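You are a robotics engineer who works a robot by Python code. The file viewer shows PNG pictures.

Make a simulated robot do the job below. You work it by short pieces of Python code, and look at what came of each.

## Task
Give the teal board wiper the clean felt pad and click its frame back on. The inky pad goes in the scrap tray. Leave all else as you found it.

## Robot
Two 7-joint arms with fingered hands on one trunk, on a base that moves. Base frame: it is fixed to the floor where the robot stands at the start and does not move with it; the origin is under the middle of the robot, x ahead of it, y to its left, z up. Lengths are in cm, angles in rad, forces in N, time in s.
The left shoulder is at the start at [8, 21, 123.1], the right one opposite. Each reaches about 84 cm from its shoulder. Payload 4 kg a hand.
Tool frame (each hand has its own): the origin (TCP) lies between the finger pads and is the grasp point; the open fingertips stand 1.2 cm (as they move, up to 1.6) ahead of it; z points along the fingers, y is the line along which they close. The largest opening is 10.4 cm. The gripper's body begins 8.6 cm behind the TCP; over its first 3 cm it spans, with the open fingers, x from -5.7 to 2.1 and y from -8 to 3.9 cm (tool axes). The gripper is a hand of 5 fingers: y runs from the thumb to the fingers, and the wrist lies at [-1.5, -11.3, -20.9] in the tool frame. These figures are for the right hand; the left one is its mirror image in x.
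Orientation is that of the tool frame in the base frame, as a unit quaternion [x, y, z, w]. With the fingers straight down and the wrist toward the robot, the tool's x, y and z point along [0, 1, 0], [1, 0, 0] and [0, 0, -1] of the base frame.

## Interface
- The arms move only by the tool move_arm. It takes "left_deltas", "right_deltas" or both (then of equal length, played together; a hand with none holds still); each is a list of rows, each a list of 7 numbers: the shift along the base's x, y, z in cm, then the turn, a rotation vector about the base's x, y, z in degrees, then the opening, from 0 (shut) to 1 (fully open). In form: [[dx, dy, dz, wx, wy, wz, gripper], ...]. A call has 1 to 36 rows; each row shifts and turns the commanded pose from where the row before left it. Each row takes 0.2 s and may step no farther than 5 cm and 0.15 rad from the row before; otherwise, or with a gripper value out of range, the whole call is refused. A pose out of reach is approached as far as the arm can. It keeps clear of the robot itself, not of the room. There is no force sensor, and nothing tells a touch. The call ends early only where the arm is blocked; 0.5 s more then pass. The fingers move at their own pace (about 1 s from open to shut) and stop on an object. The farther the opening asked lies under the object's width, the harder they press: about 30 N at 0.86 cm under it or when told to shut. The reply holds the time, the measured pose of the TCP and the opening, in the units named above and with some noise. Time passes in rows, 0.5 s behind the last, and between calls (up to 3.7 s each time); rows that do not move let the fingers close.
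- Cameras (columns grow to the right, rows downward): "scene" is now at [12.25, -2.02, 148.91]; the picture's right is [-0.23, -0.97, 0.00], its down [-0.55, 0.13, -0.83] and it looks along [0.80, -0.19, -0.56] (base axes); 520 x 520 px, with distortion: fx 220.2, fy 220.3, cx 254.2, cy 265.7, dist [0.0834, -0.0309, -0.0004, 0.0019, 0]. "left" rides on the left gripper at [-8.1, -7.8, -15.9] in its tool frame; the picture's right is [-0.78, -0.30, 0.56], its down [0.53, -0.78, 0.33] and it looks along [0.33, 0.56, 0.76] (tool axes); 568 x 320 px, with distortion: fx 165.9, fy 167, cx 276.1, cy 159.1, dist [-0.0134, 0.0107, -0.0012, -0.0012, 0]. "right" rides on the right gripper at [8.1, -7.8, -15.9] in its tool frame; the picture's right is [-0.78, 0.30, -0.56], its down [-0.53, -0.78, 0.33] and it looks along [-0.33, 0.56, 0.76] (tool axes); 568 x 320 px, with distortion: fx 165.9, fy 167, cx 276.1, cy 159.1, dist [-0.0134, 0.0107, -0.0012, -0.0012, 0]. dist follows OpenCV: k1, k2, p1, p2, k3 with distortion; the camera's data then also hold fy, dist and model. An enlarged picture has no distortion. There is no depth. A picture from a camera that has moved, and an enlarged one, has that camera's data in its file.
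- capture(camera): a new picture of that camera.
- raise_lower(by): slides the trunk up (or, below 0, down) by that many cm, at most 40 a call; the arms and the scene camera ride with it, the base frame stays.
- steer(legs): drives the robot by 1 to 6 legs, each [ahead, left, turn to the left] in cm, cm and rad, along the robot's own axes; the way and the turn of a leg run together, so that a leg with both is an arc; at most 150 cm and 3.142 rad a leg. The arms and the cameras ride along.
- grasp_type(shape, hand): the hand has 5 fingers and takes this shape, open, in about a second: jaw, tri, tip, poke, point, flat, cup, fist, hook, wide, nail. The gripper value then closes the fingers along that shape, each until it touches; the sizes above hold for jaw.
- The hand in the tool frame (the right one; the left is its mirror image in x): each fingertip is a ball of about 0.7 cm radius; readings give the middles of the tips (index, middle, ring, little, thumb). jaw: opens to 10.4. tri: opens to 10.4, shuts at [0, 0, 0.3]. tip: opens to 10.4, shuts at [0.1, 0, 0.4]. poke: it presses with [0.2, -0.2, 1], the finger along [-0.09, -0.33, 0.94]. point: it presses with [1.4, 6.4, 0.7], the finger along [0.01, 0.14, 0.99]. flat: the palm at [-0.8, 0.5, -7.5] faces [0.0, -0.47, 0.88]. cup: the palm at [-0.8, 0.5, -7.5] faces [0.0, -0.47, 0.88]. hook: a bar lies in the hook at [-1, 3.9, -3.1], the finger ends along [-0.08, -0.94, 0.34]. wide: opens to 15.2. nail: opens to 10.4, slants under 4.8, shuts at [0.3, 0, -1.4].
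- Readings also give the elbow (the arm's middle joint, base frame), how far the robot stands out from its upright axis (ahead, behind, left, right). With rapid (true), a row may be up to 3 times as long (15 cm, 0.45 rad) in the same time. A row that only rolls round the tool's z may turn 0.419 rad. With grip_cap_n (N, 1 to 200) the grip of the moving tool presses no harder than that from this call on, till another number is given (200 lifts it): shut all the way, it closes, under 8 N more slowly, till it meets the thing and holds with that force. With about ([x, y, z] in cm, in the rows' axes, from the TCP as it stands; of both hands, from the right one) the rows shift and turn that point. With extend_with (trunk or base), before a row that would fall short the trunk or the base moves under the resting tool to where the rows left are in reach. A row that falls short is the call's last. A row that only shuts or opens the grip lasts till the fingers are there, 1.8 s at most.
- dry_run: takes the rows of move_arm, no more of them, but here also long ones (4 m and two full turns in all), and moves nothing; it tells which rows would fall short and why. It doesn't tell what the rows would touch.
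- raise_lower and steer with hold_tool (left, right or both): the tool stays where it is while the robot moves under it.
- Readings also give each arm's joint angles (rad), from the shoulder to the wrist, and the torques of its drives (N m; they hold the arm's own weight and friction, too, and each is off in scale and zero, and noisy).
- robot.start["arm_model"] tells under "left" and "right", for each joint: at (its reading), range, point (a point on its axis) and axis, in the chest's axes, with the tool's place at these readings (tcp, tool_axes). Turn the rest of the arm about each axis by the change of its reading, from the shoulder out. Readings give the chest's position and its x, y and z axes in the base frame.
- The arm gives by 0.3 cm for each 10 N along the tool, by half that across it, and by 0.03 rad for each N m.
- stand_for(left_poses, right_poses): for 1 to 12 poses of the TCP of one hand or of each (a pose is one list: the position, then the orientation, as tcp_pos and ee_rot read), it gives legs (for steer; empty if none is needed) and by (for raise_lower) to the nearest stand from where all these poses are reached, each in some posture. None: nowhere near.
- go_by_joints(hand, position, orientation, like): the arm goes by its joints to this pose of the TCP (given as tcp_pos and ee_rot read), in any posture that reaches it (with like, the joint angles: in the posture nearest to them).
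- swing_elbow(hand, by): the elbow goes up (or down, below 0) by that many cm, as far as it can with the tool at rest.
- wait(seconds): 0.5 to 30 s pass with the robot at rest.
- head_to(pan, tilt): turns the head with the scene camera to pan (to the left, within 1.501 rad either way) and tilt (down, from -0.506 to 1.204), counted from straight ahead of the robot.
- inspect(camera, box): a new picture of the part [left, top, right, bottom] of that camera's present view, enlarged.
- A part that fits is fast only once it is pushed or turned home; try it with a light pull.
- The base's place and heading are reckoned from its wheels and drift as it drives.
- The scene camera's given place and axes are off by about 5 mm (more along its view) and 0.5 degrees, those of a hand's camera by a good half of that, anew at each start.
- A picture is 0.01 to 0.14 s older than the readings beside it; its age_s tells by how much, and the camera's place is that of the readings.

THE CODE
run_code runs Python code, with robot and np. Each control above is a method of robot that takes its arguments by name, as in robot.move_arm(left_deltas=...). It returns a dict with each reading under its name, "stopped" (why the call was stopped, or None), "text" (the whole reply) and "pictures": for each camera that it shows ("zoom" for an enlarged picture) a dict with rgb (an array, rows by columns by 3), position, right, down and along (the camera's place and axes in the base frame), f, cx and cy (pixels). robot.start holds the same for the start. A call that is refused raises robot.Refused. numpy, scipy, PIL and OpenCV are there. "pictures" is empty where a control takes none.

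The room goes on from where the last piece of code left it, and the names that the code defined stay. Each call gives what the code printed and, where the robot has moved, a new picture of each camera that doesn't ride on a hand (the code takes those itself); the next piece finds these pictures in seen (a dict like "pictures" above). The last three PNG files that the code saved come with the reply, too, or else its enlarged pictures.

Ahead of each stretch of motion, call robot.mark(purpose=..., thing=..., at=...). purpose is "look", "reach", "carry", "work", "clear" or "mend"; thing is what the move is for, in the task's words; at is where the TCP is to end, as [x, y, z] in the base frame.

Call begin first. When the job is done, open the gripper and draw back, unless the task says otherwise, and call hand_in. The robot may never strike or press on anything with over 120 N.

Request:
begin()

```text
The code runs in /workdir/runs/start0.
t: 0.0
left_tcp_pos: [40.77, 22.34, 100.75]
left_ee_rot: [0.707, 0.707, -0.001, -0.001]
left_gripper_width: 10.36
left_shape: jaw
left_fingertips: [[-0.48, 5.86, 0.29], [1.04, 5.94, 0.42], [2.85, 5.96, -0.02], [4.29, 5.73, -1.9], [0.02, -5.9, 0.14]]
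left_joint angles: [0.054, 0.367, 0.086, 2.281, 0.061, -2.004, -0.099]
left_joint torques: [-0.15, 6.68, -0.05, 3.2, 0.05, 0.96, 0.06]
left_elbow: [16.76, 21.21, 94.3]
right_tcp_pos: [55.35, -10.77, 94.67]
right_ee_rot: [0.707, 0.707, -0.001, 0.0]
right_gripper_width: 10.33
right_shape: jaw
right_fingertips: [[0.54, 5.81, 0.32], [-1.09, 5.96, 0.4], [-2.74, 5.93, 0.0], [-4.34, 5.79, -1.9], [0.08, -5.91, 0.24]]
right_joint angles: [-0.129, 0.552, -0.15, 1.653, -0.091, -1.573, 0.253]
right_joint torques: [-0.69, 9.83, -0.72, 4.47, -0.31, 0.71, 0.14]
right_elbow: [21.79, -19.36, 96.6]
trunk travel left (down, up): [-60.6, 23.4]
robot x, y, heading: [0.0, 0.08, 0.0]
stands out: [63.1, 27.0, 28.6, 28.2]
chest position: [0.2, -0.0, 123.11]
chest axes: [[1.0, 0.0, -0.0023], [0.0, 1.0, -0.0002], [0.0023, 0.0002, 1.0]]
head pan, tilt: [-0.229, 0.597]
at 0 s; pictures: scene
```

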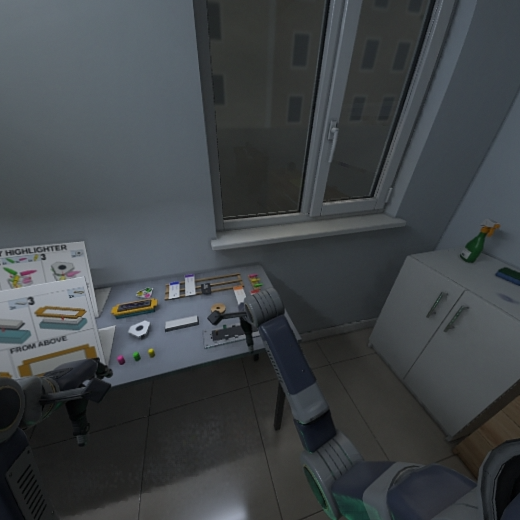

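```python
print(robot.start.keys())
print(robot.start['arm_model'])
r=robot.inspect(camera="scene", box=[90,260,280,380])
r=robot.inspect(camera="scene", box=[0,235,130,400])
r=robot.inspect(camera="scene", box=[100,275,200,365])
print(r['text'])
```

```text
dict_keys(['stopped', 'text', 't', 'left_tcp_pos', 'left_ee_rot', 'left_gripper_width', 'left_shape', 'left_fingertips', 'left_joint angles', 'left_joint torques', 'left_elbow', 'right_tcp_pos', 'right_ee_rot', 'right_gripper_width', 'right_shape', 'right_fingertips', 'right_joint angles', 'right_joint torques', 'right_elbow', 'trunk travel left (down, up)', 'robot x, y, heading', 'stands out', 'chest position', 'chest axes', 'head pan, tilt', 'pictures', 'arm_model'])
{'left': {'at': [0.05341, 0.36582, 0.0857, 2.28167, 0.06178, -2.00416, -0.09913], 'range': [[-1.8675, 1.8675], [-1.15192, 2.16421], [-2.56563, 2.56563], [0.03491, 2.56563], [-2.86234, 2.86234], [-2.00713, 2.00713], [-3.00197, 3.00197]], 'point': [[7.7, 20.97, 7.03], [7.71, 20.97, 0.03], [10.95, 21.14, -8.36], [16.65, 21.28, -28.67], [19.37, 21.93, -19.28], [28.86, 23.76, -1.31], [33.09, 23.76, -6.89]], 'axis': [[-0.0023, -0.0002, 1.0], [0.0534, -0.9986, -0.0001], [-0.3594, -0.0193, 0.933], [0.1328, -0.9907, 0.0306], [-0.4654, -0.0897, -0.8805], [0.0786, -0.9951, 0.0598], [-0.6047, 0.0001, 0.7965]], 'slides': [False, False, False, False, False, False, False], 'tcp': [40.28, 22.26, -22.19], 'tool_axes': [[0.0003, 1.0, 0.0001], [1.0, -0.0003, 0.0036], [0.0036, 0.0001, -1.0]]}, 'right': {'at': [-0.12898, 0.55065, -0.15062, 1.65195, -0.09041, -1.57237, 0.2536], 'range': [[-1.8675, 1.8675], [-1.15192, 2.16421], [-2.56563, 2.56563], [0.03491, 2.56563], [-2.86234, 2.86234], [-2.00713, 2.00713], [-3.00197, 3.00197]], 'point': [[7.7, -21.03, 7.02], [7.71, -21.03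, 0.02], [12.4, -20.42, -7.64], [21.71, -19.52, -26.54], [27.93, -17.29, -19.3], [43.64, -12.17, -7.33], [47.88, -12.17, -12.91]], 'axis': [[0.0023, 0.0002, -1.0], [0.1286, -0.9917, 0.0001], [0.5209, 0.0675, -0.8509], [0.2538, -0.964, 0.0789], [0.7701, 0.2507, 0.5866], [0.1999, -0.9681, 0.1513], [0.6046, 0.0004, -0.7965]], 'slides': [False, False, False, False, False, False, False], 'tcp': [55.06, -10.67, -28.22], 'tool_axes': [[-0.0001, 1.0, 0.0004], [1.0, 0.0001, 0.0035], [0.0035, 0.0004, -1.0]]}}
5.38 times; it has an f, cx and cy of its own
at 0 s; pictures: 002_zoom.png, 003_zoom.png, 004_zoom.png
```

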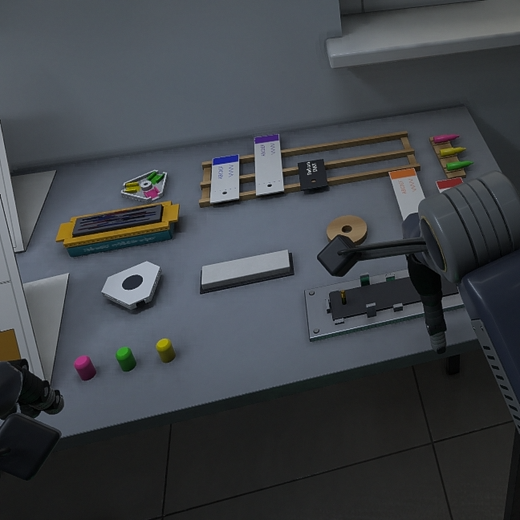

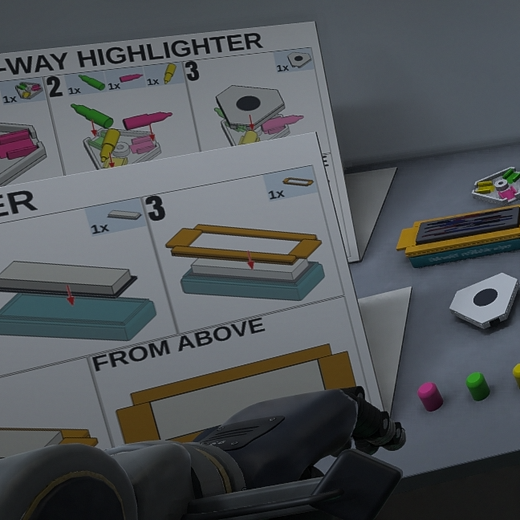

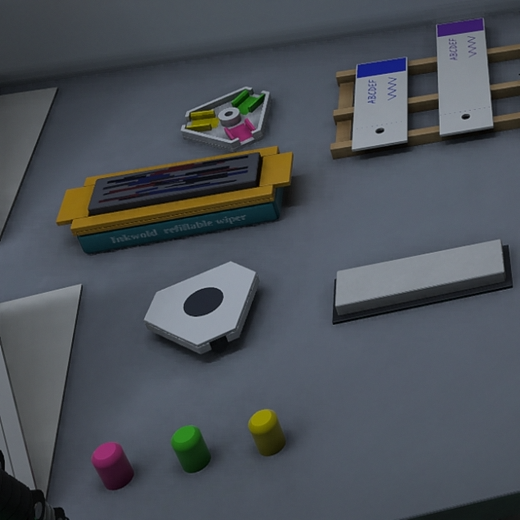

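```python
S0=robot.start['pictures']['scene']
robot.mark(purpose="look", thing="instruction sheet and scrap tray", at=[55.35,-10.77,94.67])
r=robot.head_to(pan=0.45, tilt=0.7)
print(r['text'])
```

```text
t: 1.4
left_tcp_pos: [40.76, 22.33, 100.73]
left_ee_rot: [0.707, 0.707, -0.001, -0.001]
left_gripper_width: 10.36
left_shape: jaw
left_fingertips: [[-0.48, 5.86, 0.29], [1.04, 5.94, 0.42], [2.85, 5.96, -0.02], [4.29, 5.73, -1.9], [0.02, -5.9, 0.14]]
left_joint angles: [0.052, 0.367, 0.086, 2.281, 0.061, -2.005, -0.099]
left_joint torques: [-0.02, 6.79, 0.02, 3.07, 0.03, 0.98, 0.05]
left_elbow: [16.76, 21.21, 94.3]
right_tcp_pos: [55.33, -10.78, 94.63]
right_ee_rot: [0.707, 0.707, -0.001, 0.0]
right_gripper_width: 10.33
right_shape: jaw
right_fingertips: [[0.54, 5.81, 0.32], [-1.09, 5.96, 0.4], [-2.74, 5.93, 0.0], [-4.34, 5.79, -1.9], [0.08, -5.91, 0.24]]
right_joint angles: [-0.129, 0.55, -0.15, 1.651, -0.091, -1.573, 0.253]
right_joint torques: [-0.65, 9.98, -0.73, 4.24, -0.29, 0.67, 0.16]
right_elbow: [21.79, -19.36, 96.6]
trunk travel left (down, up): [-60.6, 23.4]
robot x, y, heading: [0.0, 0.08, 0.0]
stands out: [63.1, 27.0, 28.6, 28.2]
chest position: [0.19, -0.0, 123.11]
chest axes: [[1.0, 0.0, -0.0023], [0.0, 1.0, -0.0003], [0.0023, 0.0003, 1.0]]
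head pan, tilt: [0.45, 0.7]
at 1 s; pictures: scene
```

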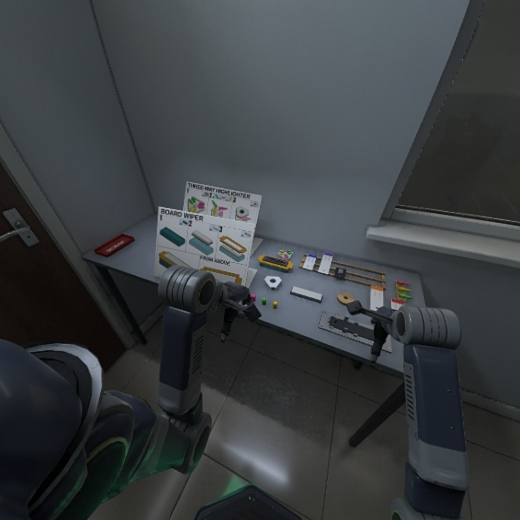

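```python
S1=seen['scene']
print({k:v for k,v in S1.items() if k!='rgb'})
r=robot.inspect(camera="scene", box=[150,195,260,305])
r=robot.inspect(camera="scene", box=[75,200,165,290]); Ztray=r['pictures']['zoom']
r=robot.inspect(camera="scene", box=[245,235,332,322]); Z1=r['pictures']['zoom']
print({k:v for k,v in Z1.items() if k!='rgb'})
```

```text
{'position': array([ 11.23,   3.85, 147.99]), 'right': array([ 4.348e-01, -9.005e-01, -8.000e-04]), 'down': array([-0.5819, -0.2803, -0.7634]), 'along': array([ 0.6873,  0.3324, -0.6459]), 'f': 220.2, 'cx': 254.2, 'cy': 265.7, 'fy': 220.3, 'dist': array([ 0.0834, -0.0309, -0.0004,  0.0019,  0.    ]), 'model': 'radial', 'age_s': 0.103}
{'position': array([ 11.23,   3.85, 147.99]), 'right': array([ 4.348e-01, -9.005e-01, -8.000e-04]), 'down': array([-0.5819, -0.2803, -0.7634]), 'along': array([ 0.6873,  0.3324, -0.6459]), 'f': 1321.9, 'cx': 57.0, 'cy': 183.8, 'age_s': 0.103}
at 1 s; pictures: 007_zoom.png, 008_zoom.png, 009_zoom.png
```

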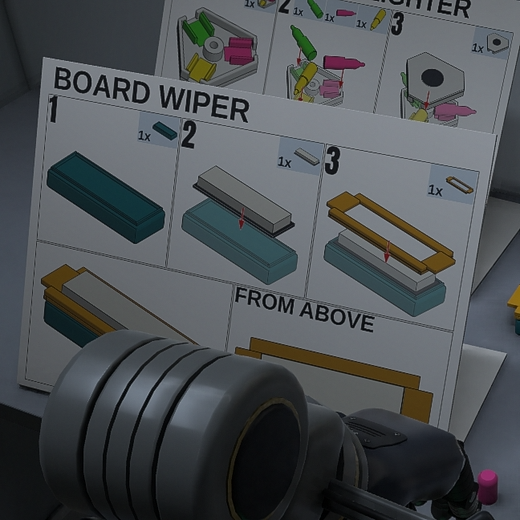

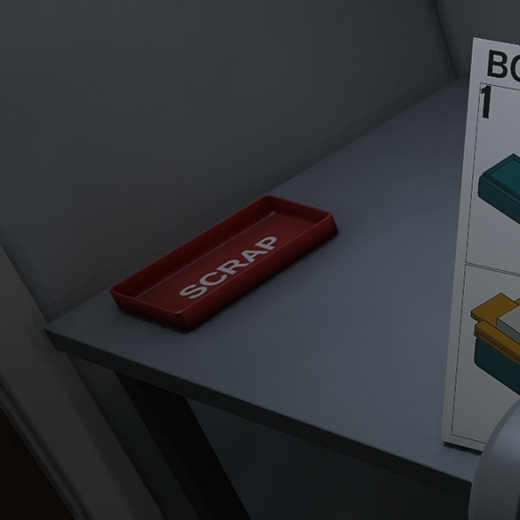

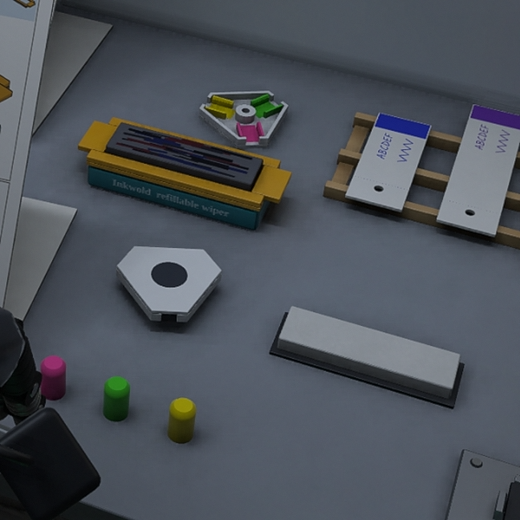

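```python
import cv2, numpy as np
from PIL import Image
from scipy.spatial.transform import Rotation as Rot
def ray(P,u,v):
    if 'dist' in P and P['dist'] is not None:
        K=np.array([[P['f'],0,P['cx']],[0,P.get('fy',P['f']),P['cy']],[0,0,1]])
        x,y=cv2.undistortPointsIter(np.array([[[u,v]]],float),K,np.array(P['dist']),None,None,(3,100,1e-9))[0,0]
    else:
        x=(u-P['cx'])/P['f']; y=(v-P['cy'])/P.get('fy',P['f'])
    d=np.array(P['along'])+x*np.array(P['right'])+y*np.array(P['down'])
    return np.array(P['position'],float), d/np.linalg.norm(d)
def onz(P,u,v,z):
    o,d=ray(P,u,v); return o+d*(z-o[2])/d[2]
def proj(P,X):
    X=np.atleast_2d(np.array(X,float))-P['position']
    c=np.stack([X@P['right'],X@P['down'],X@P['along']],1)
    K=np.array([[P['f'],0,P['cx']],[0,P.get('fy',P['f']),P['cy']],[0,0,1]])
    D=np.array(P['dist']) if 'dist' in P else np.zeros(5)
    return cv2.projectPoints(c,np.zeros(3),np.zeros(3),K,D)[0][:,0]
def tri(obs):
    A=np.zeros((3,3));b=np.zeros(3);R=[]
    for P,u,v in obs:
        o,d=ray(P,u,v);M=np.eye(3)-np.outer(d,d);A+=M;b+=M@o;R.append((o,M))
    X=np.linalg.solve(A,b)
    return X,[round(float(np.linalg.norm(M@(X-o))),2) for o,M in R]
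def save(P,name,s=1,g=1.0):
    im=P['rgb'].astype(float)/255
    im=(np.clip(im,0,1)**(1/g)*255).astype(np.uint8)
    im=Image.fromarray(im)
    if s!=1: im=im.resize((int(im.width*s),int(im.height*s)),Image.LANCZOS)
    im.save(name)
np.set_printoptions(precision=2,suppress=True)
L0=robot.capture(camera='left')['pictures']['left']
R0=robot.capture(camera='right')['pictures']['right']
save(L0,'L0.png',2,1.3);save(R0,'R0.png',2,1.3)
for P in (L0,R0): print({k:v for k,v in P.items() if k!='rgb'})
```

```text
{'position': array([ 33.01,  14.17, 116.7 ]), 'right': array([-0.3 , -0.78, -0.56]), 'down': array([-0.78,  0.53, -0.33]), 'along': array([ 0.55,  0.34, -0.76]), 'f': 165.9, 'cx': 276.1, 'cy': 159.1, 'fy': 167.0, 'dist': array([-0.01,  0.01, -0.  , -0.  ,  0.  ]), 'model': 'radial', 'age_s': 0.104}
{'position': array([ 47.79,  -2.54, 110.55]), 'right': array([ 0.3 , -0.78,  0.56]), 'down': array([-0.78, -0.54, -0.33]), 'along': array([ 0.55, -0.33, -0.76]), 'f': 165.9, 'cx': 276.1, 'cy': 159.1, 'fy': 167.0, 'dist': array([-0.01,  0.01, -0.  , -0.  ,  0.  ]), 'model': 'radial', 'age_s': 0.102}
at 1 s; pictures: L0.png, R0.png
```

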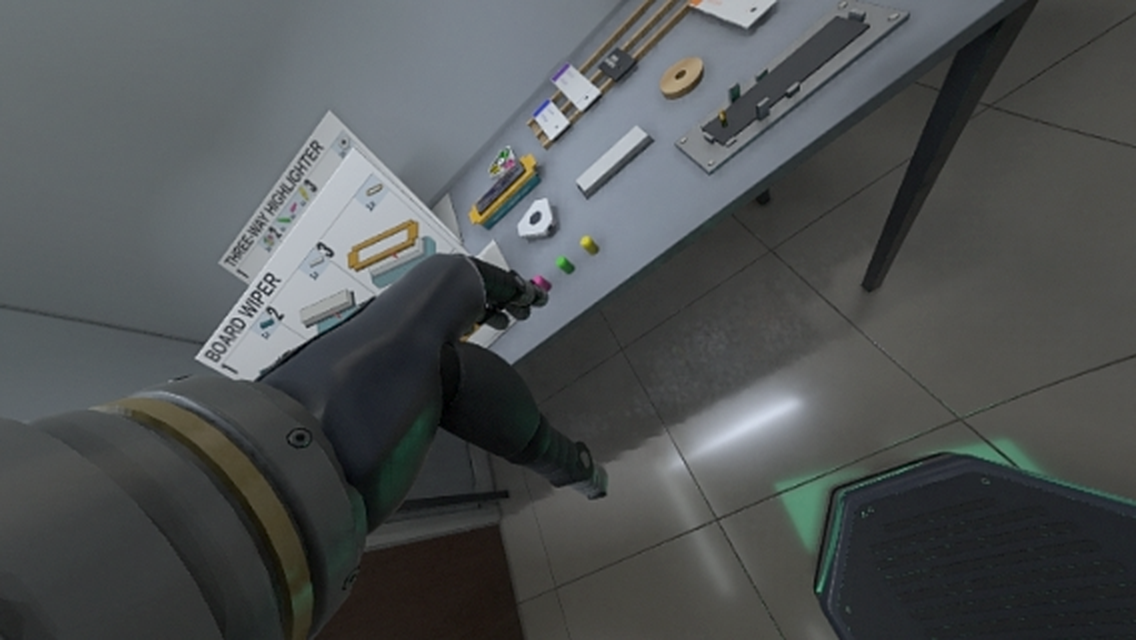

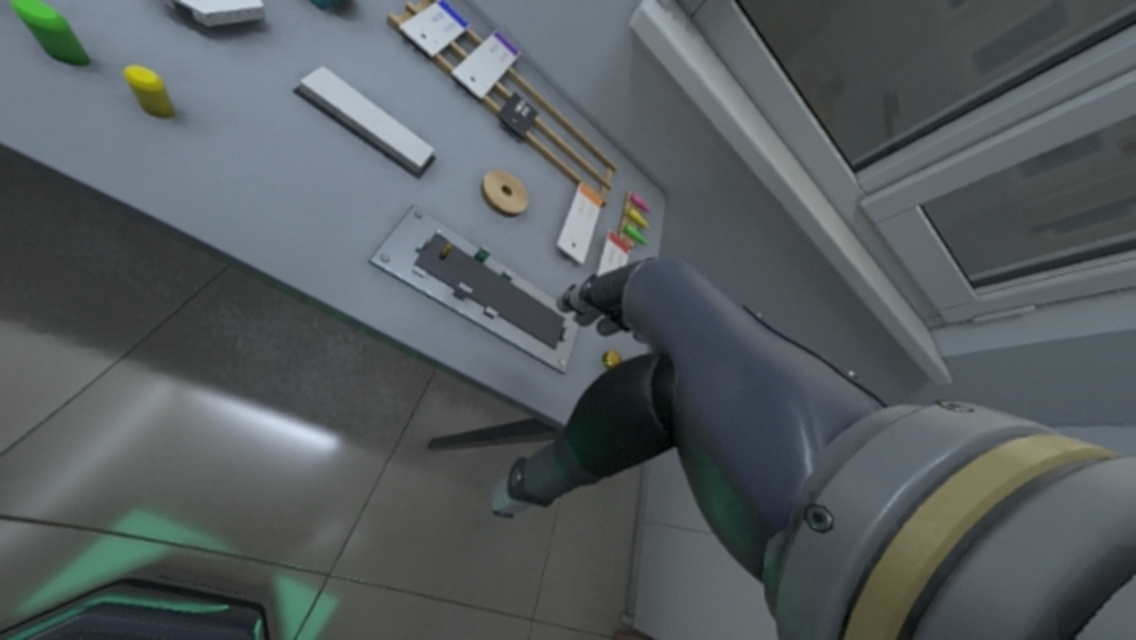

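```python
ZL=robot.inspect(camera='left',box=[225,50,335,160])['pictures']['zoom']
ZR=robot.inspect(camera='right',box=[130,10,230,110])['pictures']['zoom']
print(ZL['rgb'].shape,ZR['rgb'].shape)
save(ZL,'ZL.png',2,1.3);save(ZR,'ZR.png',2,1.3);save(Z1,'Z1.png',2,1.3)
```

```text
(319, 568, 3) (319, 568, 3)
at 1 s; pictures: ZL.png, ZR.png, Z1.png
```

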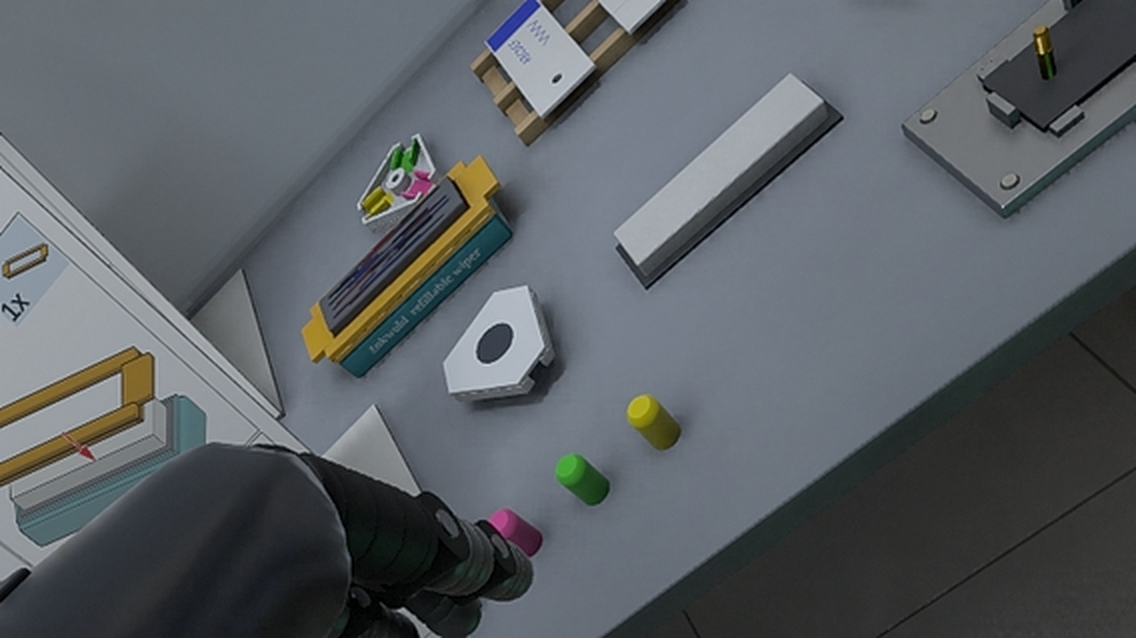

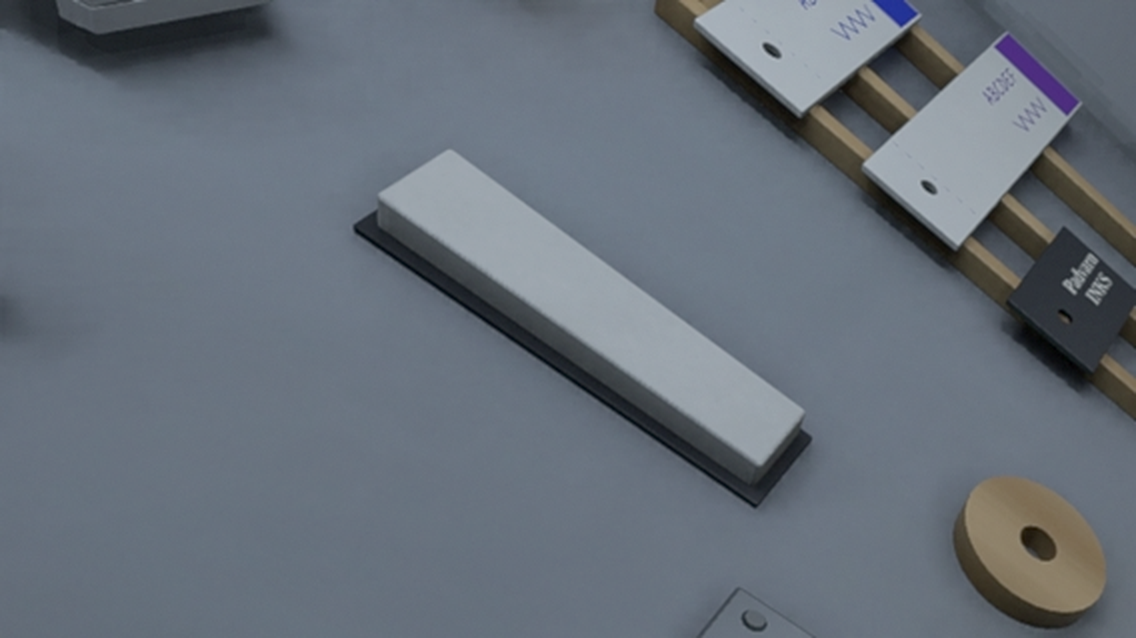

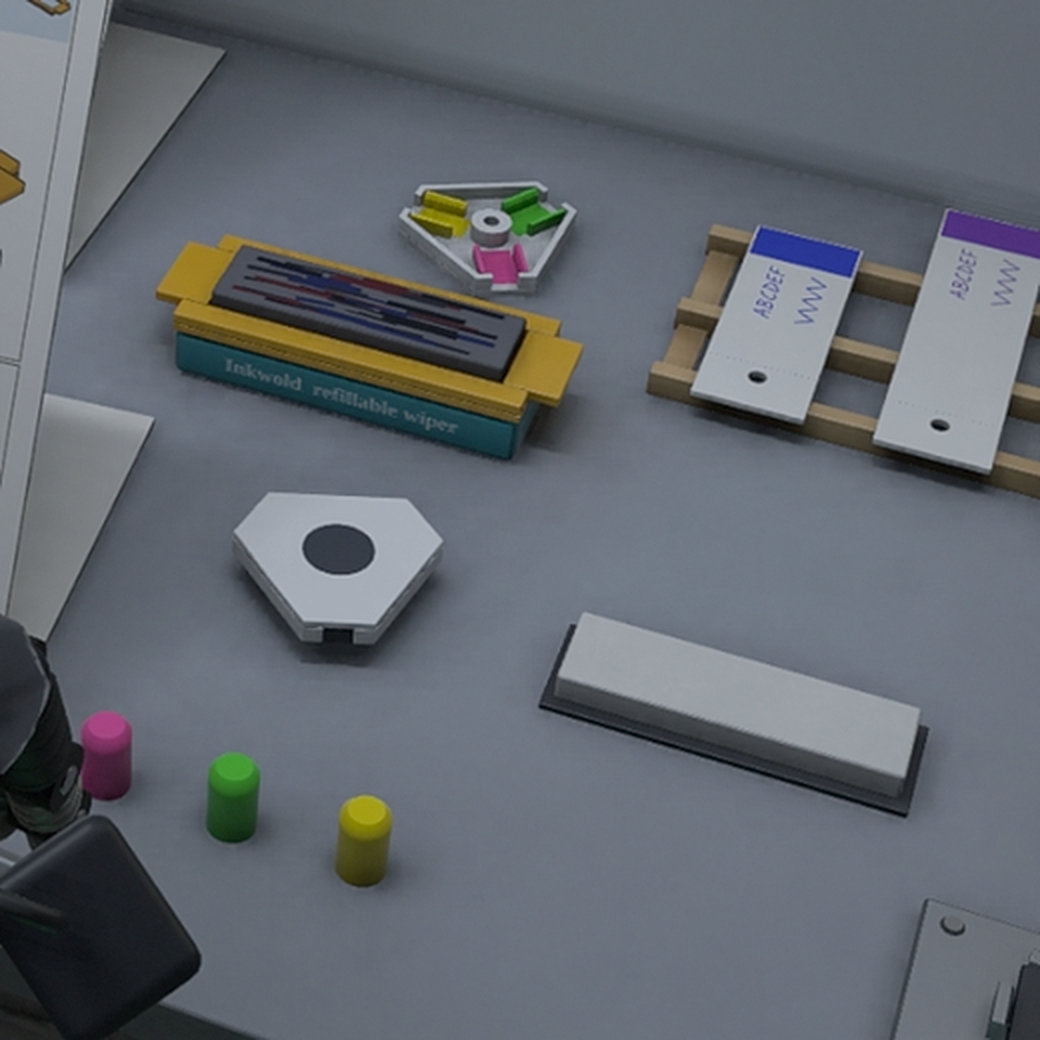

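```python
def h(P,u,v,s=2): return (P,(u+.5)/s-.5,(v+.5)/s-.5)
pts={
'pad top near-left':[h(ZL,639,264),h(ZR,379,197),h(Z1,557,675)],
'pad top far-left':[h(ZL,615,236),h(ZR,451,149),h(Z1,584,613)],
'pad top far-right':[h(ZL,791,73),h(ZR,804,411),h(Z1,920,709)],
'pad top near-right':[h(ZL,825,99),h(ZR,758,466),h(Z1,904,779)],
'pad base near-left':[h(ZL,646,288),h(ZR,354,230),h(Z1,540,707)],
'pad base near-right':[h(ZL,843,118),h(ZR,756,505),h(Z1,907,812)],
'tab L near':[h(ZL,314,362),h(Z1,157,292)],
'tab L far':[h(ZL,302,332),h(Z1,188,242)],
'tab R near':[h(ZL,500,184),h(Z1,562,398)],
'tab R far':[h(ZL,481,155),h(Z1,583,344)],
'body bottom near R':[h(ZL,513,234),h(Z1,513,459)],
'body bottom near L':[h(ZL,358,378),h(Z1,178,370)],
'ink near L':[h(ZL,333,330),h(Z1,213,296)],
'ink near R':[h(ZL,467,206),h(Z1,503,372)],
'ink far R':[h(ZL,447,177),h(Z1,527,318)],
'ink far L':[h(ZL,319,302),h(Z1,244,245)],
'lid dot':[h(ZL,495,343),h(Z1,338,549)],
'hl hub':[h(ZL,395,179),h(Z1,491,221)],
'ycap':[h(ZL,643,408),h(Z1,365,810)],
'blue hole':[h(ZL,557,78),h(ZR,771,49),h(Z1,758,377)],
'screw':[h(ZL,928,116),h(ZR,753,620),h(Z1,952,925)],
}
for k,v in pts.items(): print(k,*tri(v))
```

```text
pad top near-left [74.83 17.18 81.16] [0.35, 0.2, 0.52]
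pad top far-left [78.25 17.42 81.  ] [0.22, 0.25, 0.46]
pad top far-right [78.68  5.65 81.23] [0.35, 0.27, 0.51]
pad top near-right [75.2   5.41 81.37] [0.39, 0.25, 0.52]
pad base near-left [74.34 17.56 79.92] [0.38, 0.18, 0.52]
pad base near-right [75.26  5.03 79.74] [0.33, 0.22, 0.45]
tab L near [84.15 36.99 84.07] [0.27, 0.27]
tab L far [87.37 37.17 84.21] [0.24, 0.24]
tab R near [84.57 21.03 84.34] [0.01, 0.01]
tab R far [87.16 21.13 84.93] [0.02, 0.02]
body bottom near R [82.17 21.97 82.92] [0.02, 0.02]
body bottom near L [81.29 34.8  83.09] [0.23, 0.23]
ink near L [83.38 34.26 85.33] [0.31, 0.31]
ink near R [84.49 23.29 84.78] [0.06, 0.06]
ink far R [87.32 23.43 85.27] [0.0, 0.0]
ink far L [86.89 34.62 85.23] [0.21, 0.21]
lid dot [72.09 24.8  85.84] [0.15, 0.15]
hl hub [95.21 27.42 83.14] [0.04, 0.04]
ycap [59.5  19.15 88.82] [0.01, 0.01]
blue hole [93.17 15.25 81.4 ] [0.28, 0.34, 0.5]
screw [70.58  2.68 80.55] [0.45, 0.22, 0.52]
at 1 s; pictures: none, as the robot has not moved
```

```python
ZT=79.8
for k in ['body bottom near R','body bottom near L','pad base near-left','pad base near-right']:
    print(k,[onz(*o,ZT) for o in pts[k]])
for z in (82,82.5,83,83.5):
  print(z)
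  for k in ['tab L near','tab L far','tab R near','tab R far']:
    print('  ',k,[onz(*o,z) for o in pts[k]])
print('lid',[onz(*o,ZT+1.5) for o in pts['lid dot']],'hub',[onz(*o,ZT+1) for o in pts['hl hub']],'ycap',[onz(*o,ZT+3) for o in pts['ycap']])
for n,(u,v) in dict(tNL=(110,290),tNR=(181,313),tFR=(334,215),tFL=(269,196)).items(): print(n,onz(Ztray,u,v,ZT+1.8))
print('tray bottom',onz(Ztray,184,332,ZT),onz(Ztray,339,233,ZT))
print('desk corner',onz(Ztray,44,327,ZT),onz(Ztray,465,482,ZT),onz(Ztray,460,76,ZT),'sheet L bottom',onz(Ztray,443,445,ZT))
for n,(u,v) in dict(foot1=(154,418),foot1b=(47,640),foot2=(226,50),foot2b=(66,268),wall=(700,130),edge=(260,1035),rack=(650,392),plate=(925,902),pink=(107,790),yel=(362,873)).items(): print(n,onz(*h(Z1,u,v),ZT))
for u,v in [(420,277),(434,381),(300,335)]: print(onz(S1,u,v,ZT))
r=robot.inspect(camera="scene", box=[140,170,310,340]); Zp=r['pictures']['zoom']; save(Zp,'Zp.png',2,1.3)
```

```text
body bottom near R [array([86.73, 22.71, 79.8 ]), array([85.56, 22.82, 79.8 ])]
body bottom near L [array([86.06, 36.57, 79.8 ]), array([84.78, 36.61, 79.8 ])]
pad base near-left [array([75.04, 17.51, 79.8 ]), array([74.58, 17.52, 79.8 ]), array([73.81, 17.74, 79.8 ])]
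pad base near-right [array([75.7,  5. , 79.8]), array([75.32,  4.83, 79.8 ]), array([74.63,  5.21, 79.8 ])]
82
   tab L near [array([87.47, 38.16, 82.  ]), array([86.43, 38.33, 82.  ])]
   tab L far [array([91.12, 38.49, 82.  ]), array([89.96, 38.58, 82.  ])]
   tab R near [array([88.28, 21.52, 82.  ]), array([87.26, 21.67, 82.  ])]
   tab R far [array([92.13, 21.75, 82.  ]), array([90.7 , 21.96, 82.  ])]
82.5
   tab L near [array([86.68, 37.81, 82.5 ]), array([85.86, 38.07, 82.5 ])]
   tab L far [array([90.29, 38.14, 82.5 ]), array([89.36, 38.31, 82.5 ])]
   tab R near [array([87.49, 21.41, 82.5 ]), array([86.69, 21.54, 82.5 ])]
   tab R far [array([91.28, 21.64, 82.5 ]), array([90.1 , 21.82, 82.5 ])]
83
   tab L near [array([85.9 , 37.47, 83.  ]), array([85.29, 37.81, 83.  ])]
   tab L far [array([89.45, 37.79, 83.  ]), array([88.76, 38.05, 83.  ])]
   tab R near [array([86.69, 21.31, 83.  ]), array([86.11, 21.4 , 83.  ])]
   tab R far [array([90.43, 21.53, 83.  ]), array([89.5 , 21.68, 83.  ])]
83.5
   tab L near [array([85.11, 37.12, 83.5 ]), array([84.72, 37.54, 83.5 ])]
   tab L far [array([88.61, 37.44, 83.5 ]), array([88.17, 37.79, 83.5 ])]
   tab R near [array([85.89, 21.2 , 83.5 ]), array([85.54, 21.27, 83.5 ])]
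   tab R far [array([89.58, 21.42, 83.5 ]), array([88.9 , 21.55, 83.5 ])]
lid [array([77.77, 26.18, 81.3 ]), array([76.59, 26.5 , 81.3 ])] hub [array([99.51, 28.3 , 80.8 ]), array([98.24, 28.31, 80.8 ])] ycap [array([65.21, 20.22, 82.8 ]), array([64.42, 20.72, 82.8 ])]
tNL [ 58.17 114.6   81.6 ]
tNR [ 58.6  106.15  81.6 ]
tFR [ 75.14 106.6   81.6 ]
tFL [ 74.83 114.85  81.6 ]
tray bottom [ 58.16 106.33  79.8 ] [ 74.84 106.48  79.8 ]
desk corner [ 53.43 117.77  79.8 ] [54.88 71.44 79.8 ] [103.71 119.5   79.8 ] sheet L bottom [57.19 75.93 79.8 ]
foot1 [81.74 36.24 79.8 ]
foot1b [69.25 34.59 79.8 ]
foot2 [106.69  44.23  79.8 ]
foot2b [88.75 43.59 79.8 ]
wall [109.97  22.54  79.8 ]
edge [57.13 21.1  79.8 ]
rack [91.65 19.25 79.8 ]
plate [71.14  3.83 79.8 ]
pink [63.92 29.63 79.8 ]
yel [64.36 20.61 79.8 ]
[108.22 -29.41  79.8 ]
[ 60.   -29.71  79.8 ]
[57.2  8.5 79.8]
at 1 s; pictures: Zp.png
```

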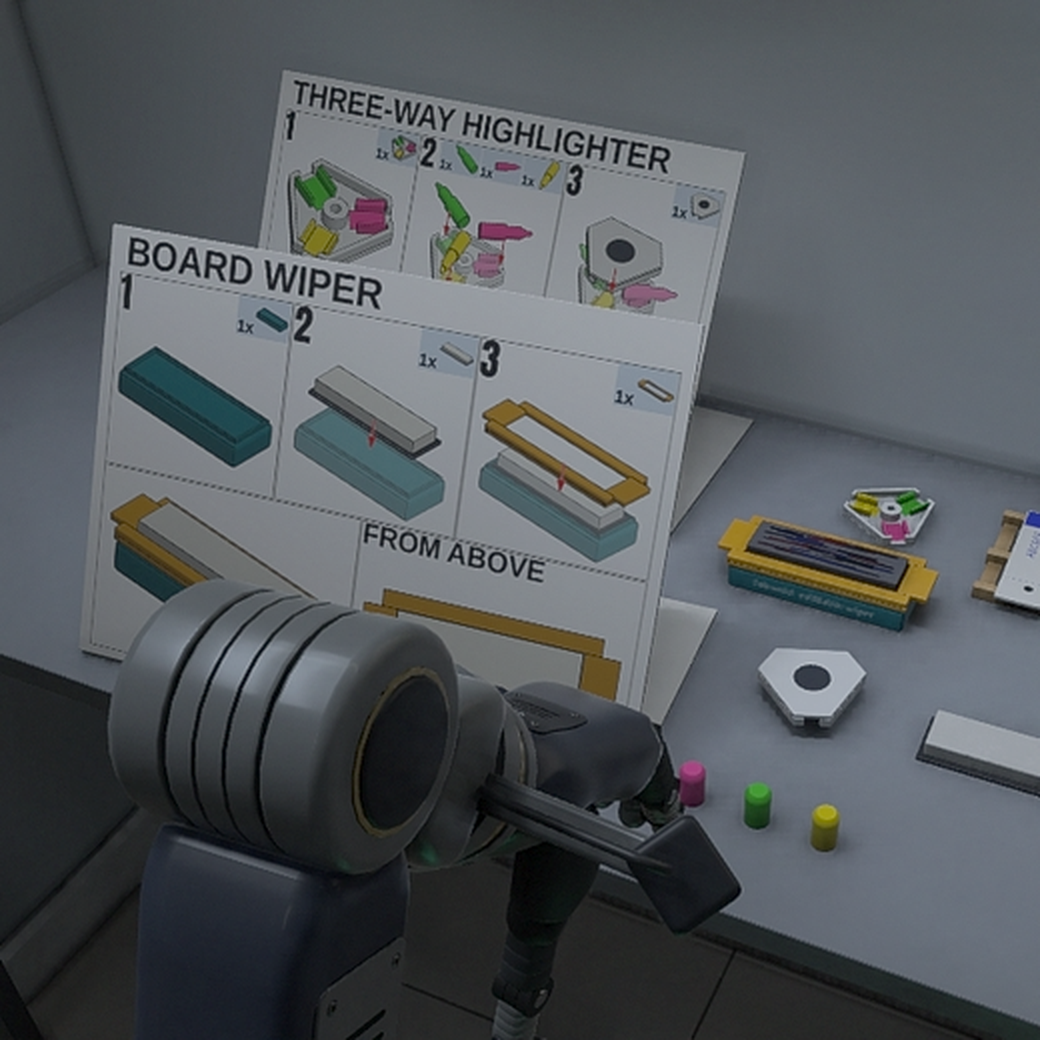

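```python
print('sheet1 TR',tri([h(Zp,705,325),h(L0,353,148)]))
print('sheet1 TL',tri([h(Zp,113,224),h(L0,195,358)]))
print('sheet2 TR',tri([h(Zp,745,153),h(L0,331,110)]))
print('sheet2 TL',tri([h(Zp,283,71),h(L0,218,265)]))
print(onz(*h(Zp,80,652),ZT), onz(*h(Zp,717,608),ZT), onz(*h(Zp,753,420),ZT))
for y in (33,34,35,36):
    o,d=ray(*h(Zp,705,325)); print(y,o+d*(y-o[1])/d[1])
for y in (41,42,43,44):
    o,d=ray(*h(Zp,745,153)); print(y,o+d*(y-o[1])/d[1])
print(robot.dry_run(right_deltas=[[5,5,0,0,0,0,1]]))
print(robot.stand_for(left_poses=[[88,30,84,.707,.707,0,0],[77,11,81,.707,.707,0,0]],right_poses=[[88,26,84,.707,.707,0,0]]))
import inspect as I
print([m for m in dir(robot) if not m.startswith('_')])
```

```text
sheet1 TR (array([ 77.58,  35.23, 106.5 ]), [0.12, 0.12])
sheet1 TL (array([ 73.49,  78.73, 106.01]), [0.25, 0.25])
sheet2 TR (array([102.51,  43.67, 106.34]), [0.22, 0.22])
sheet2 TL (array([101.36,  86.54, 106.26]), [0.03, 0.03])
[57.33 76.22 79.8 ] [81.95 36.35 79.8 ] [106.64  44.34  79.8 ]
33 [ 72.61  33.   109.58]
34 [ 74.71  34.   108.26]
35 [ 76.82  35.   106.95]
36 [ 78.92  36.   105.63]
41 [ 95.87  41.   109.35]
42 [ 98.15  42.   108.3 ]
43 [100.43  43.   107.26]
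44 [102.71  44.   106.22]
{'stopped': None, 'text': 'every row is in reach\nright fingertips at the last pose, as now bent (base frame): [[66.2, -5.0, 94.4], [66.3, -6.7, 94.3], [66.3, -8.4, 94.7], [66.1, -9.9, 96.6], [54.5, -5.6, 94.5]]', 'every row is in reach': '', 'right fingertips at the last pose, as now bent (base frame)': [[66.2, -5.0, 94.4], [66.3, -6.7, 94.3], [66.3, -8.4, 94.7], [66.1, -9.9, 96.6], [54.5, -5.6, 94.5]], 'pictures': {}}
{'stopped': None, 'text': 'legs: [[37.5, 15.0, 0.0]]\nby: 0.0', 'legs': [[37.5, 15.0, 0.0]], 'by': 0.0, 'pictures': {}}
['Refused', 'start']
at 1 s; pictures: scene
```

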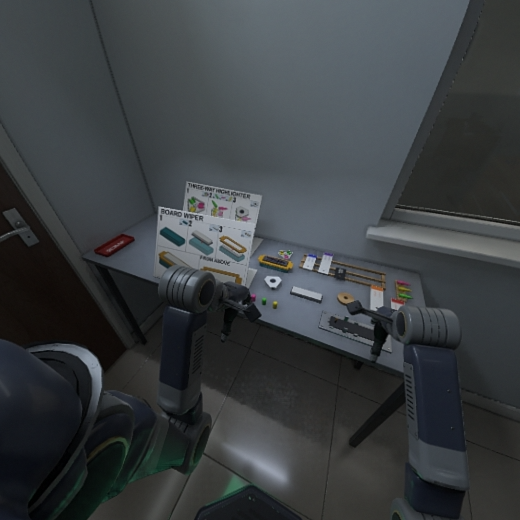

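```python
Za=robot.inspect(camera='left',box=[225,75,280,115])['pictures']['zoom']; save(Za,'Za.png',2,1.4)
Zb=robot.inspect(camera='scene',box=[254,243,298,283])['pictures']['zoom']; save(Zb,'Zb.png',2,1.4)
Zc=robot.inspect(camera='scene',box=[185,220,255,290])['pictures']['zoom']; save(Zc,'Zc.png',2,1.6)
```

```text
at 1 s; pictures: Za.png, Zb.png, Zc.png
```

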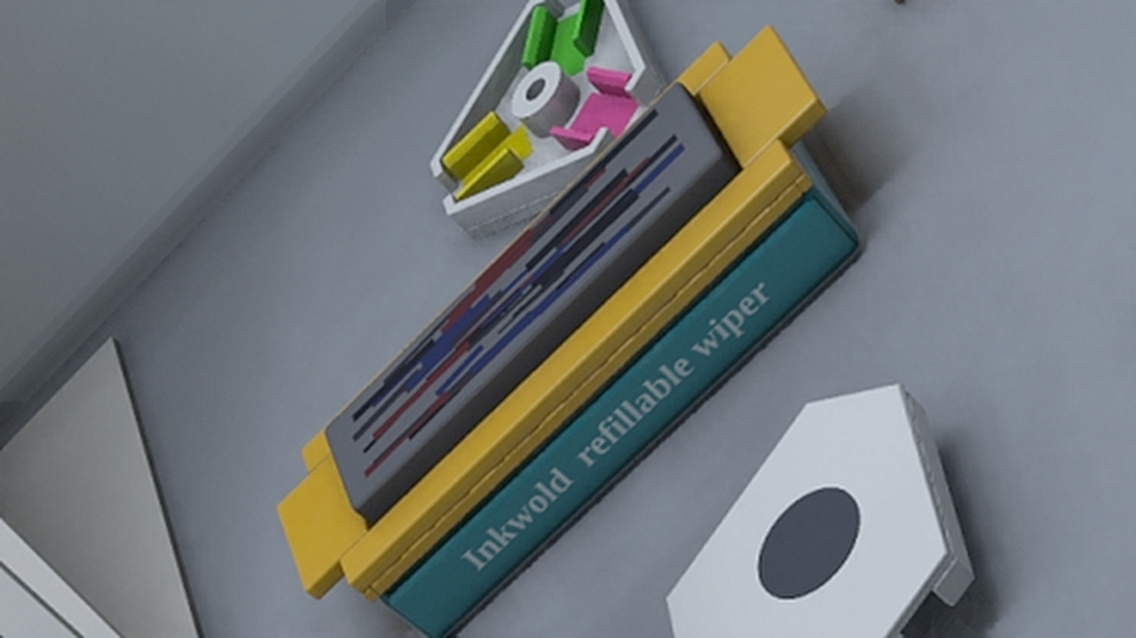

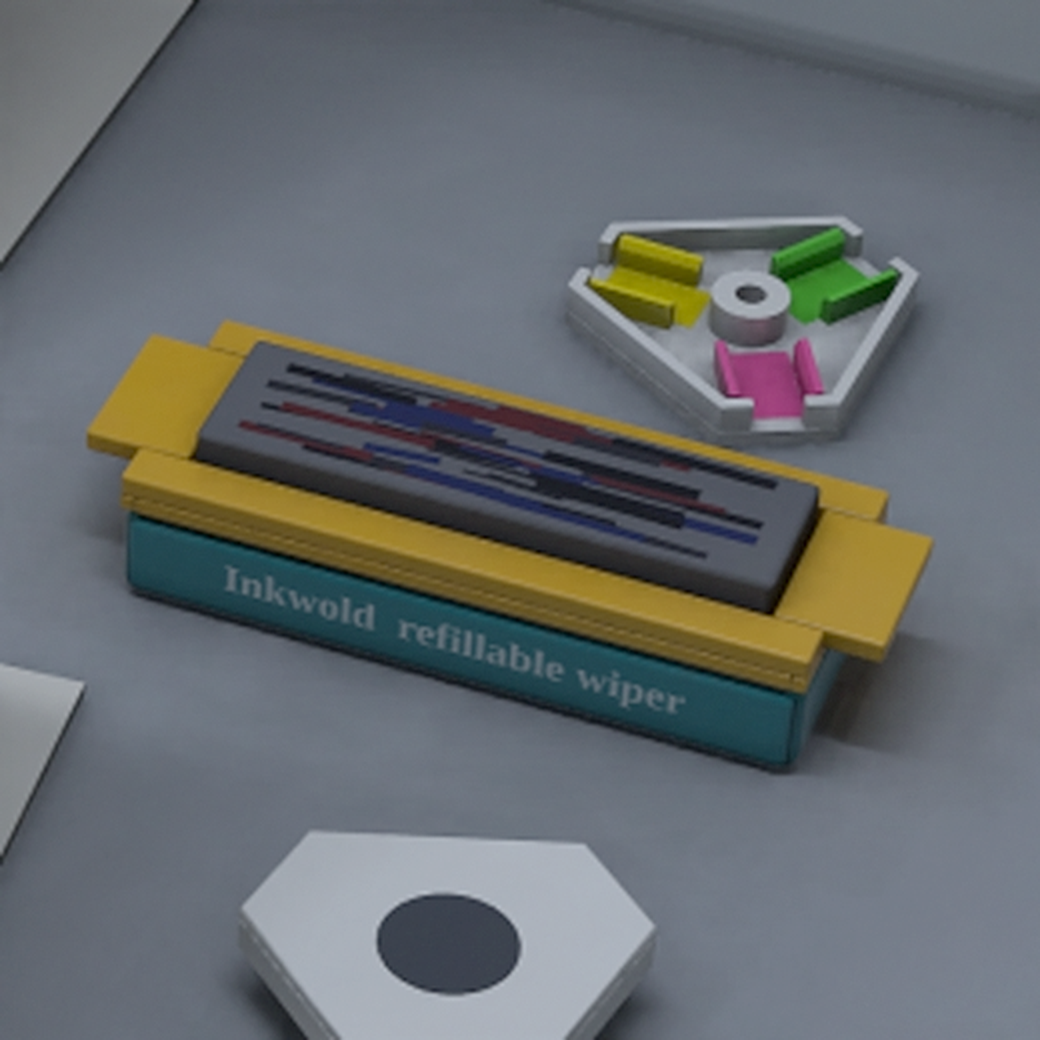

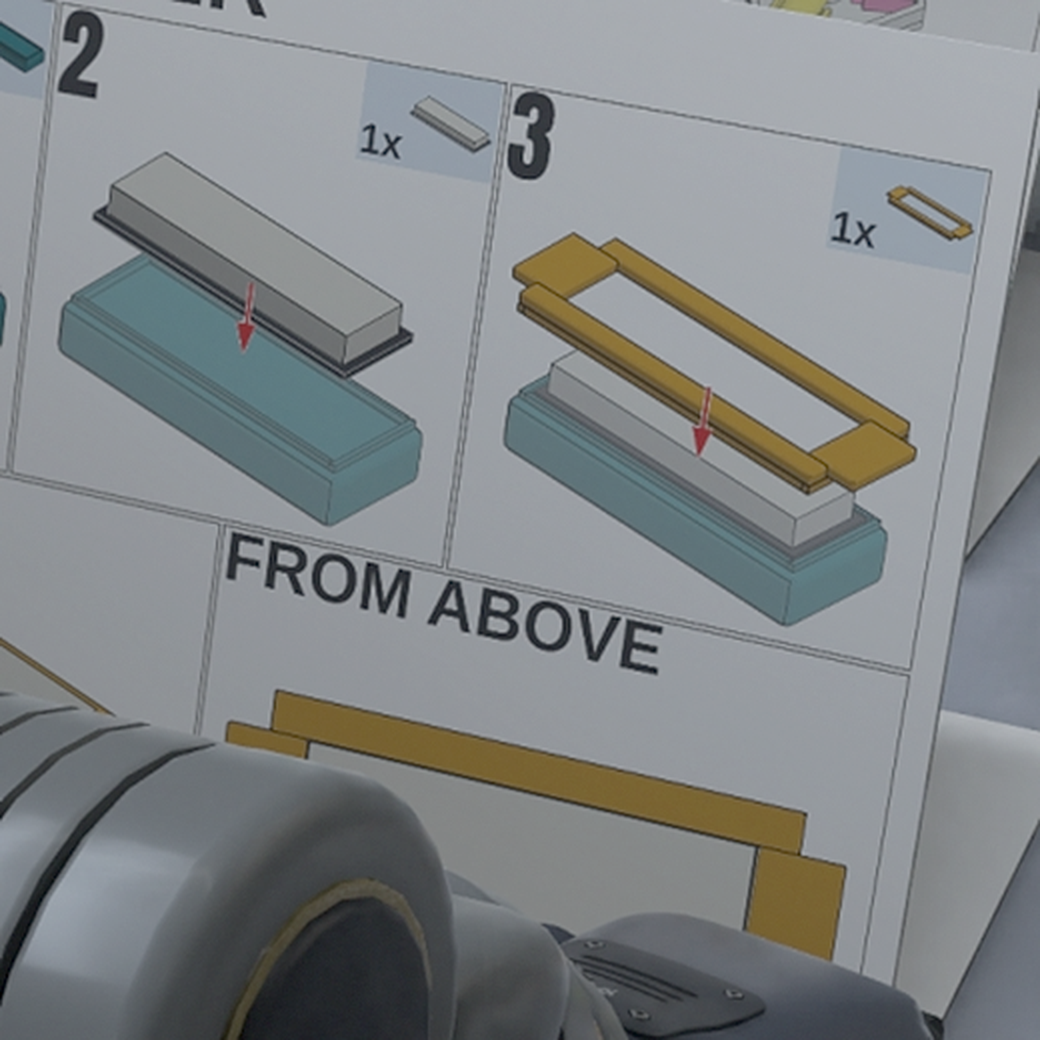

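```python
from scipy.optimize import least_squares
AM=robot.start['arm_model']
def fk(hand,q,chest=(np.array([0.2,0,123.1]),np.eye(3))):
    m=AM[hand]; R=np.eye(3); t=np.zeros(3); P=[];A=[]
    for i in range(7):
        p=np.array(m['point'][i]);a=np.array(m['axis'][i]);a=a/np.linalg.norm(a)
        P.append(R@p+t);A.append(R@a)
        Ri=Rot.from_rotvec(a*(q[i]-m['at'][i])).as_matrix()
        t=R@(p-Ri@p)+t; R=R@Ri
    tcp=R@np.array(m['tcp'])+t; Rt=R@np.array(m['tool_axes']).T
    c,C=chest
    return C@tcp+c, C@Rt, np.array(P)@C.T+c, np.array(A)@C.T
def Rz(d): return Rot.from_euler('z',d,degrees=True).as_matrix()
def Rx(d): return Rot.from_euler('x',d,degrees=True).as_matrix()
def Ry(d): return Rot.from_euler('y',d,degrees=True).as_matrix()
RD=np.array([[0,1,0],[1,0,0],[0,0,-1.]]).T
def ik(hand,p,R,chest,q0,w=0.3):
    lo,hi=np.array(AM[hand]['range']).T
    def f(q):
        t,Rt,_,_=fk(hand,q,chest)
        return np.r_[(t-p)*3,Rot.from_matrix(Rt@R.T).as_rotvec()*90,w*(q-q0)]
    s=least_squares(f,np.clip(q0,lo+.011,hi-.011),bounds=(lo+.01,hi-.01))
    return s.x,np.linalg.norm(s.fun[:6])/3
def chest_of(bx,by,th,z=123.1): return (np.array([bx,by,z]),Rz(th))
# lean toward -y: rotation about +x
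poses={
'Lframe':('left',np.array([88,28.5,82.8]),Rx(12)@RD),
'Rpoint':('right',None,Rx(32)@Rz(90)@RD),
'Rpadplace':('right',np.array([88,25.5,83.3]),Rx(8)@RD),
'Rpadpick':('right',np.array([76.5,7.3,81]),Rx(8)@RD)}
R_=poses['Rpoint'][2]; poses['Rpoint']=('right',np.array([88,27,83.6])-R_@np.array([1.4,6.4,.7]),R_)
print(poses['Rpoint'])
for st in [(30,3,20,123.1),(33,3,15,123.1),(34,2,20,123.1),(33,0,25,123.1),(33,3,20,115),(36,5,10,118)]:
    print(st)
    for k,(hd,p,R) in poses.items():
        q,e=ik(hd,p,R,chest_of(*st),np.array(AM[hd]['at']))
        t,Rt,P,A=fk(hd,q,chest_of(*st))
        print('  ',k,round(e,2),q,'elbow',P[3],'wrist',P[5])
```

```text
('right', array([89.4, 21.2, 80.8]), array([[-1.  ,  0.  ,  0.  ],
       [ 0.  ,  0.85,  0.53],
       [ 0.  ,  0.53, -0.85]]))
(30, 3, 20, 123.1)
   Lframe 0.0 [-0.27  0.67 -0.14  1.01 -0.13 -1.04  0.02] elbow [47.07 27.03 98.39] wrist [ 76.65  25.62 103.58]
   Rpoint 0.0 [-0.07  0.8   0.46  0.46  0.94 -1.26 -1.83] elbow [ 62.54  -4.99 100.92] wrist [90.89  0.49 92.55]
   Rpadplace 0.0 [-0.39  0.71 -0.18  0.95 -0.33 -1.17  1.01] elbow [58.1 -2.1 99.2] wrist [ 76.65  21.11 103.82]
   Rpadpick 0.0 [-0.16 -0.   -0.18  1.79 -0.32 -1.21  0.76] elbow [ 42.85 -15.42  93.13] wrist [ 65.15   2.91 101.52]
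(33, 3, 15, 123.1)
   Lframe 0.0 [-0.17  0.5  -0.12  1.27 -0.15 -1.12 -0.01] elbow [47.61 26.65 95.87] wrist [ 76.65  25.62 103.58]
   Rpoint 0.0 [-0.21  0.74  0.41  0.55  0.99 -1.24 -1.78] elbow [62.46 -6.08 99.8 ] wrist [90.89  0.49 92.55]
   Rpadplace 0.0 [-0.5   0.71 -0.21  0.96 -0.33 -1.19  1.06] elbow [59.35 -3.04 99.21] wrist [ 76.65  21.11 103.82]
   Rpadpick 0.0 [-0.23 -0.01 -0.26  1.8  -0.36 -1.23  0.82] elbow [ 44.11 -16.87  93.15] wrist [ 65.15   2.91 101.52]
(34, 2, 20, 123.1)
   Lframe 0.0 [-0.23  0.53 -0.15  1.22 -0.12 -1.1  -0.02] elbow [47.49 26.3  96.3 ] wrist [ 76.65  25.62 103.58]
   Rpoint 0.0 [-0.15  0.62  0.35  0.73  1.05 -1.25 -1.71] elbow [62.18 -6.8  97.71] wrist [90.89  0.49 92.55]
   Rpadplace 0.0 [-0.45  0.65 -0.21  1.06 -0.35 -1.24  1.08] elbow [60.37 -3.51 98.09] wrist [ 76.65  21.11 103.82]
   Rpadpick 0.0 [-0.21 -0.08 -0.25  1.86 -0.41 -1.24  0.87] elbow [ 44.99 -17.86  93.38] wrist [ 65.15   2.91 101.52]
(33, 0, 25, 123.1)
   Lframe 0.0 [-0.28  0.64 -0.15  1.06 -0.09 -1.04 -0.06] elbow [47.14 25.1  97.85] wrist [ 76.65  25.62 103.58]
   Rpoint 0.0 [-0.09  0.62  0.37  0.74  1.04 -1.23 -1.7 ] elbow [62.26 -7.18 97.62] wrist [90.89  0.49 92.55]
   Rpadplace 0.0 [-0.39  0.66 -0.18  1.04 -0.37 -1.24  1.09] elbow [60.56 -3.67 98.22] wrist [ 76.65  21.11 103.82]
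   Rpadpick 0.0 [-0.18 -0.08 -0.22  1.85 -0.42 -1.25  0.91] elbow [ 45.76 -18.57  93.35] wrist [ 65.15   2.91 101.52]
(33, 3, 20, 115)
   Lframe 0.0 [-0.25  0.66 -0.15  1.31 -0.11 -1.33 -0.03] elbow [49.82 27.4  90.15] wrist [ 76.65  25.62 103.58]
   Rpoint 0.0 [-0.11  0.63  0.26  0.98  1.04 -1.35 -1.45] elbow [61.78 -6.5  89.73] wrist [90.89  0.49 92.55]
   Rpadplace 0.0 [-0.42  0.73 -0.18  1.21 -0.32 -1.44  0.95] elbow [61.03 -1.39 91.42] wrist [ 76.65  21.11 103.82]
   Rpadpick 0.0 [-0.21  0.05 -0.22  2.04 -0.34 -1.52  0.74] elbow [ 47.3  -14.73  84.96] wrist [ 65.15   2.91 101.52]
(36, 5, 10, 118)
   Lframe 0.0 [-0.13  0.41 -0.11  1.58 -0.17 -1.34 -0.02] elbow [50.05 27.71 89.73] wrist [ 76.65  25.62 103.58]
   Rpoint 0.0 [-0.27  0.64  0.25  0.87  1.06 -1.3  -1.55] elbow [61.74 -6.86 92.77] wrist [90.89  0.49 92.55]
   Rpadplace 0.0 [-0.57  0.71 -0.24  1.15 -0.3  -1.36  1.  ] elbow [60.85 -2.51 93.98] wrist [ 76.65  21.11 103.82]
   Rpadpick 0.0 [-0.29 -0.   -0.31  1.97 -0.35 -1.41  0.77] elbow [ 45.83 -15.76  88.02] wrist [ 65.15   2.91 101.52]
at 1 s; pictures: none, as the robot has not moved
```

```python
robot.mark(purpose="reach", thing="frame of the teal board wiper", at=[88,28.5,82.8])
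r=robot.grasp_type(shape='tri',hand='left'); print(r['left_fingertips'],r['left_gripper_width'])
r=robot.grasp_type(shape='point',hand='right'); print(r['text'])
last=r
a=robot.capture(camera='left')['pictures']['left']; b=robot.capture(camera='right')['pictures']['right']
save(a,'a.png',2,1.5); save(b,'b.png',2,1.5)
Zh=robot.inspect(camera='scene',box=[330,270,470,410])['pictures']['zoom']; save(Zh,'Zh.png',2,1.6)
```

```text
[[-0.81, 5.81, 0.39], [0.9, 5.83, 0.4], [2.46, -0.7, -5.34], [3.66, -0.87, -5.56], [0.02, -5.9, 0.14]] 10.2
t: 4.0
left_tcp_pos: [40.75, 22.33, 100.74]
left_ee_rot: [0.707, 0.707, -0.001, -0.001]
left_gripper_width: 10.2
left_shape: tri
left_fingertips: [[-0.81, 5.81, 0.39], [0.9, 5.83, 0.4], [2.47, -0.71, -5.48], [3.56, -0.95, -6.08], [0.04, -5.99, 0.28]]
left_joint angles: [0.052, 0.367, 0.086, 2.281, 0.061, -2.005, -0.099]
left_joint torques: [-0.05, 6.75, -0.06, 3.1, 0.04, 0.94, 0.06]
left_elbow: [16.76, 21.21, 94.3]
right_tcp_pos: [55.32, -10.78, 94.65]
right_ee_rot: [0.707, 0.707, -0.001, 0.0]
right_gripper_width: 0.0
right_shape: point
right_fingertips: [[1.32, 5.91, 0.19], [-1.01, -0.81, -5.38], [-2.47, -1.11, -5.61], [-3.62, -1.1, -5.97], [1.98, 3.33, -2.73]]
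right_joint angles: [-0.129, 0.55, -0.15, 1.653, -0.091, -1.573, 0.253]
right_joint torques: [-0.64, 9.89, -0.56, 4.24, -0.31, 0.7, 0.12]
right_elbow: [21.79, -19.36, 96.6]
trunk travel left (down, up): [-60.6, 23.4]
robot x, y, heading: [0.0, 0.08, 0.0]
stands out: [62.4, 27.0, 28.6, 28.2]
chest position: [0.19, -0.0, 123.11]
chest axes: [[1.0, 0.0, -0.0022], [0.0, 1.0, -0.0003], [0.0022, 0.0003, 1.0]]
head pan, tilt: [0.45, 0.7]
at 4 s; pictures: scene, a.png, b.png, Zh.png
```

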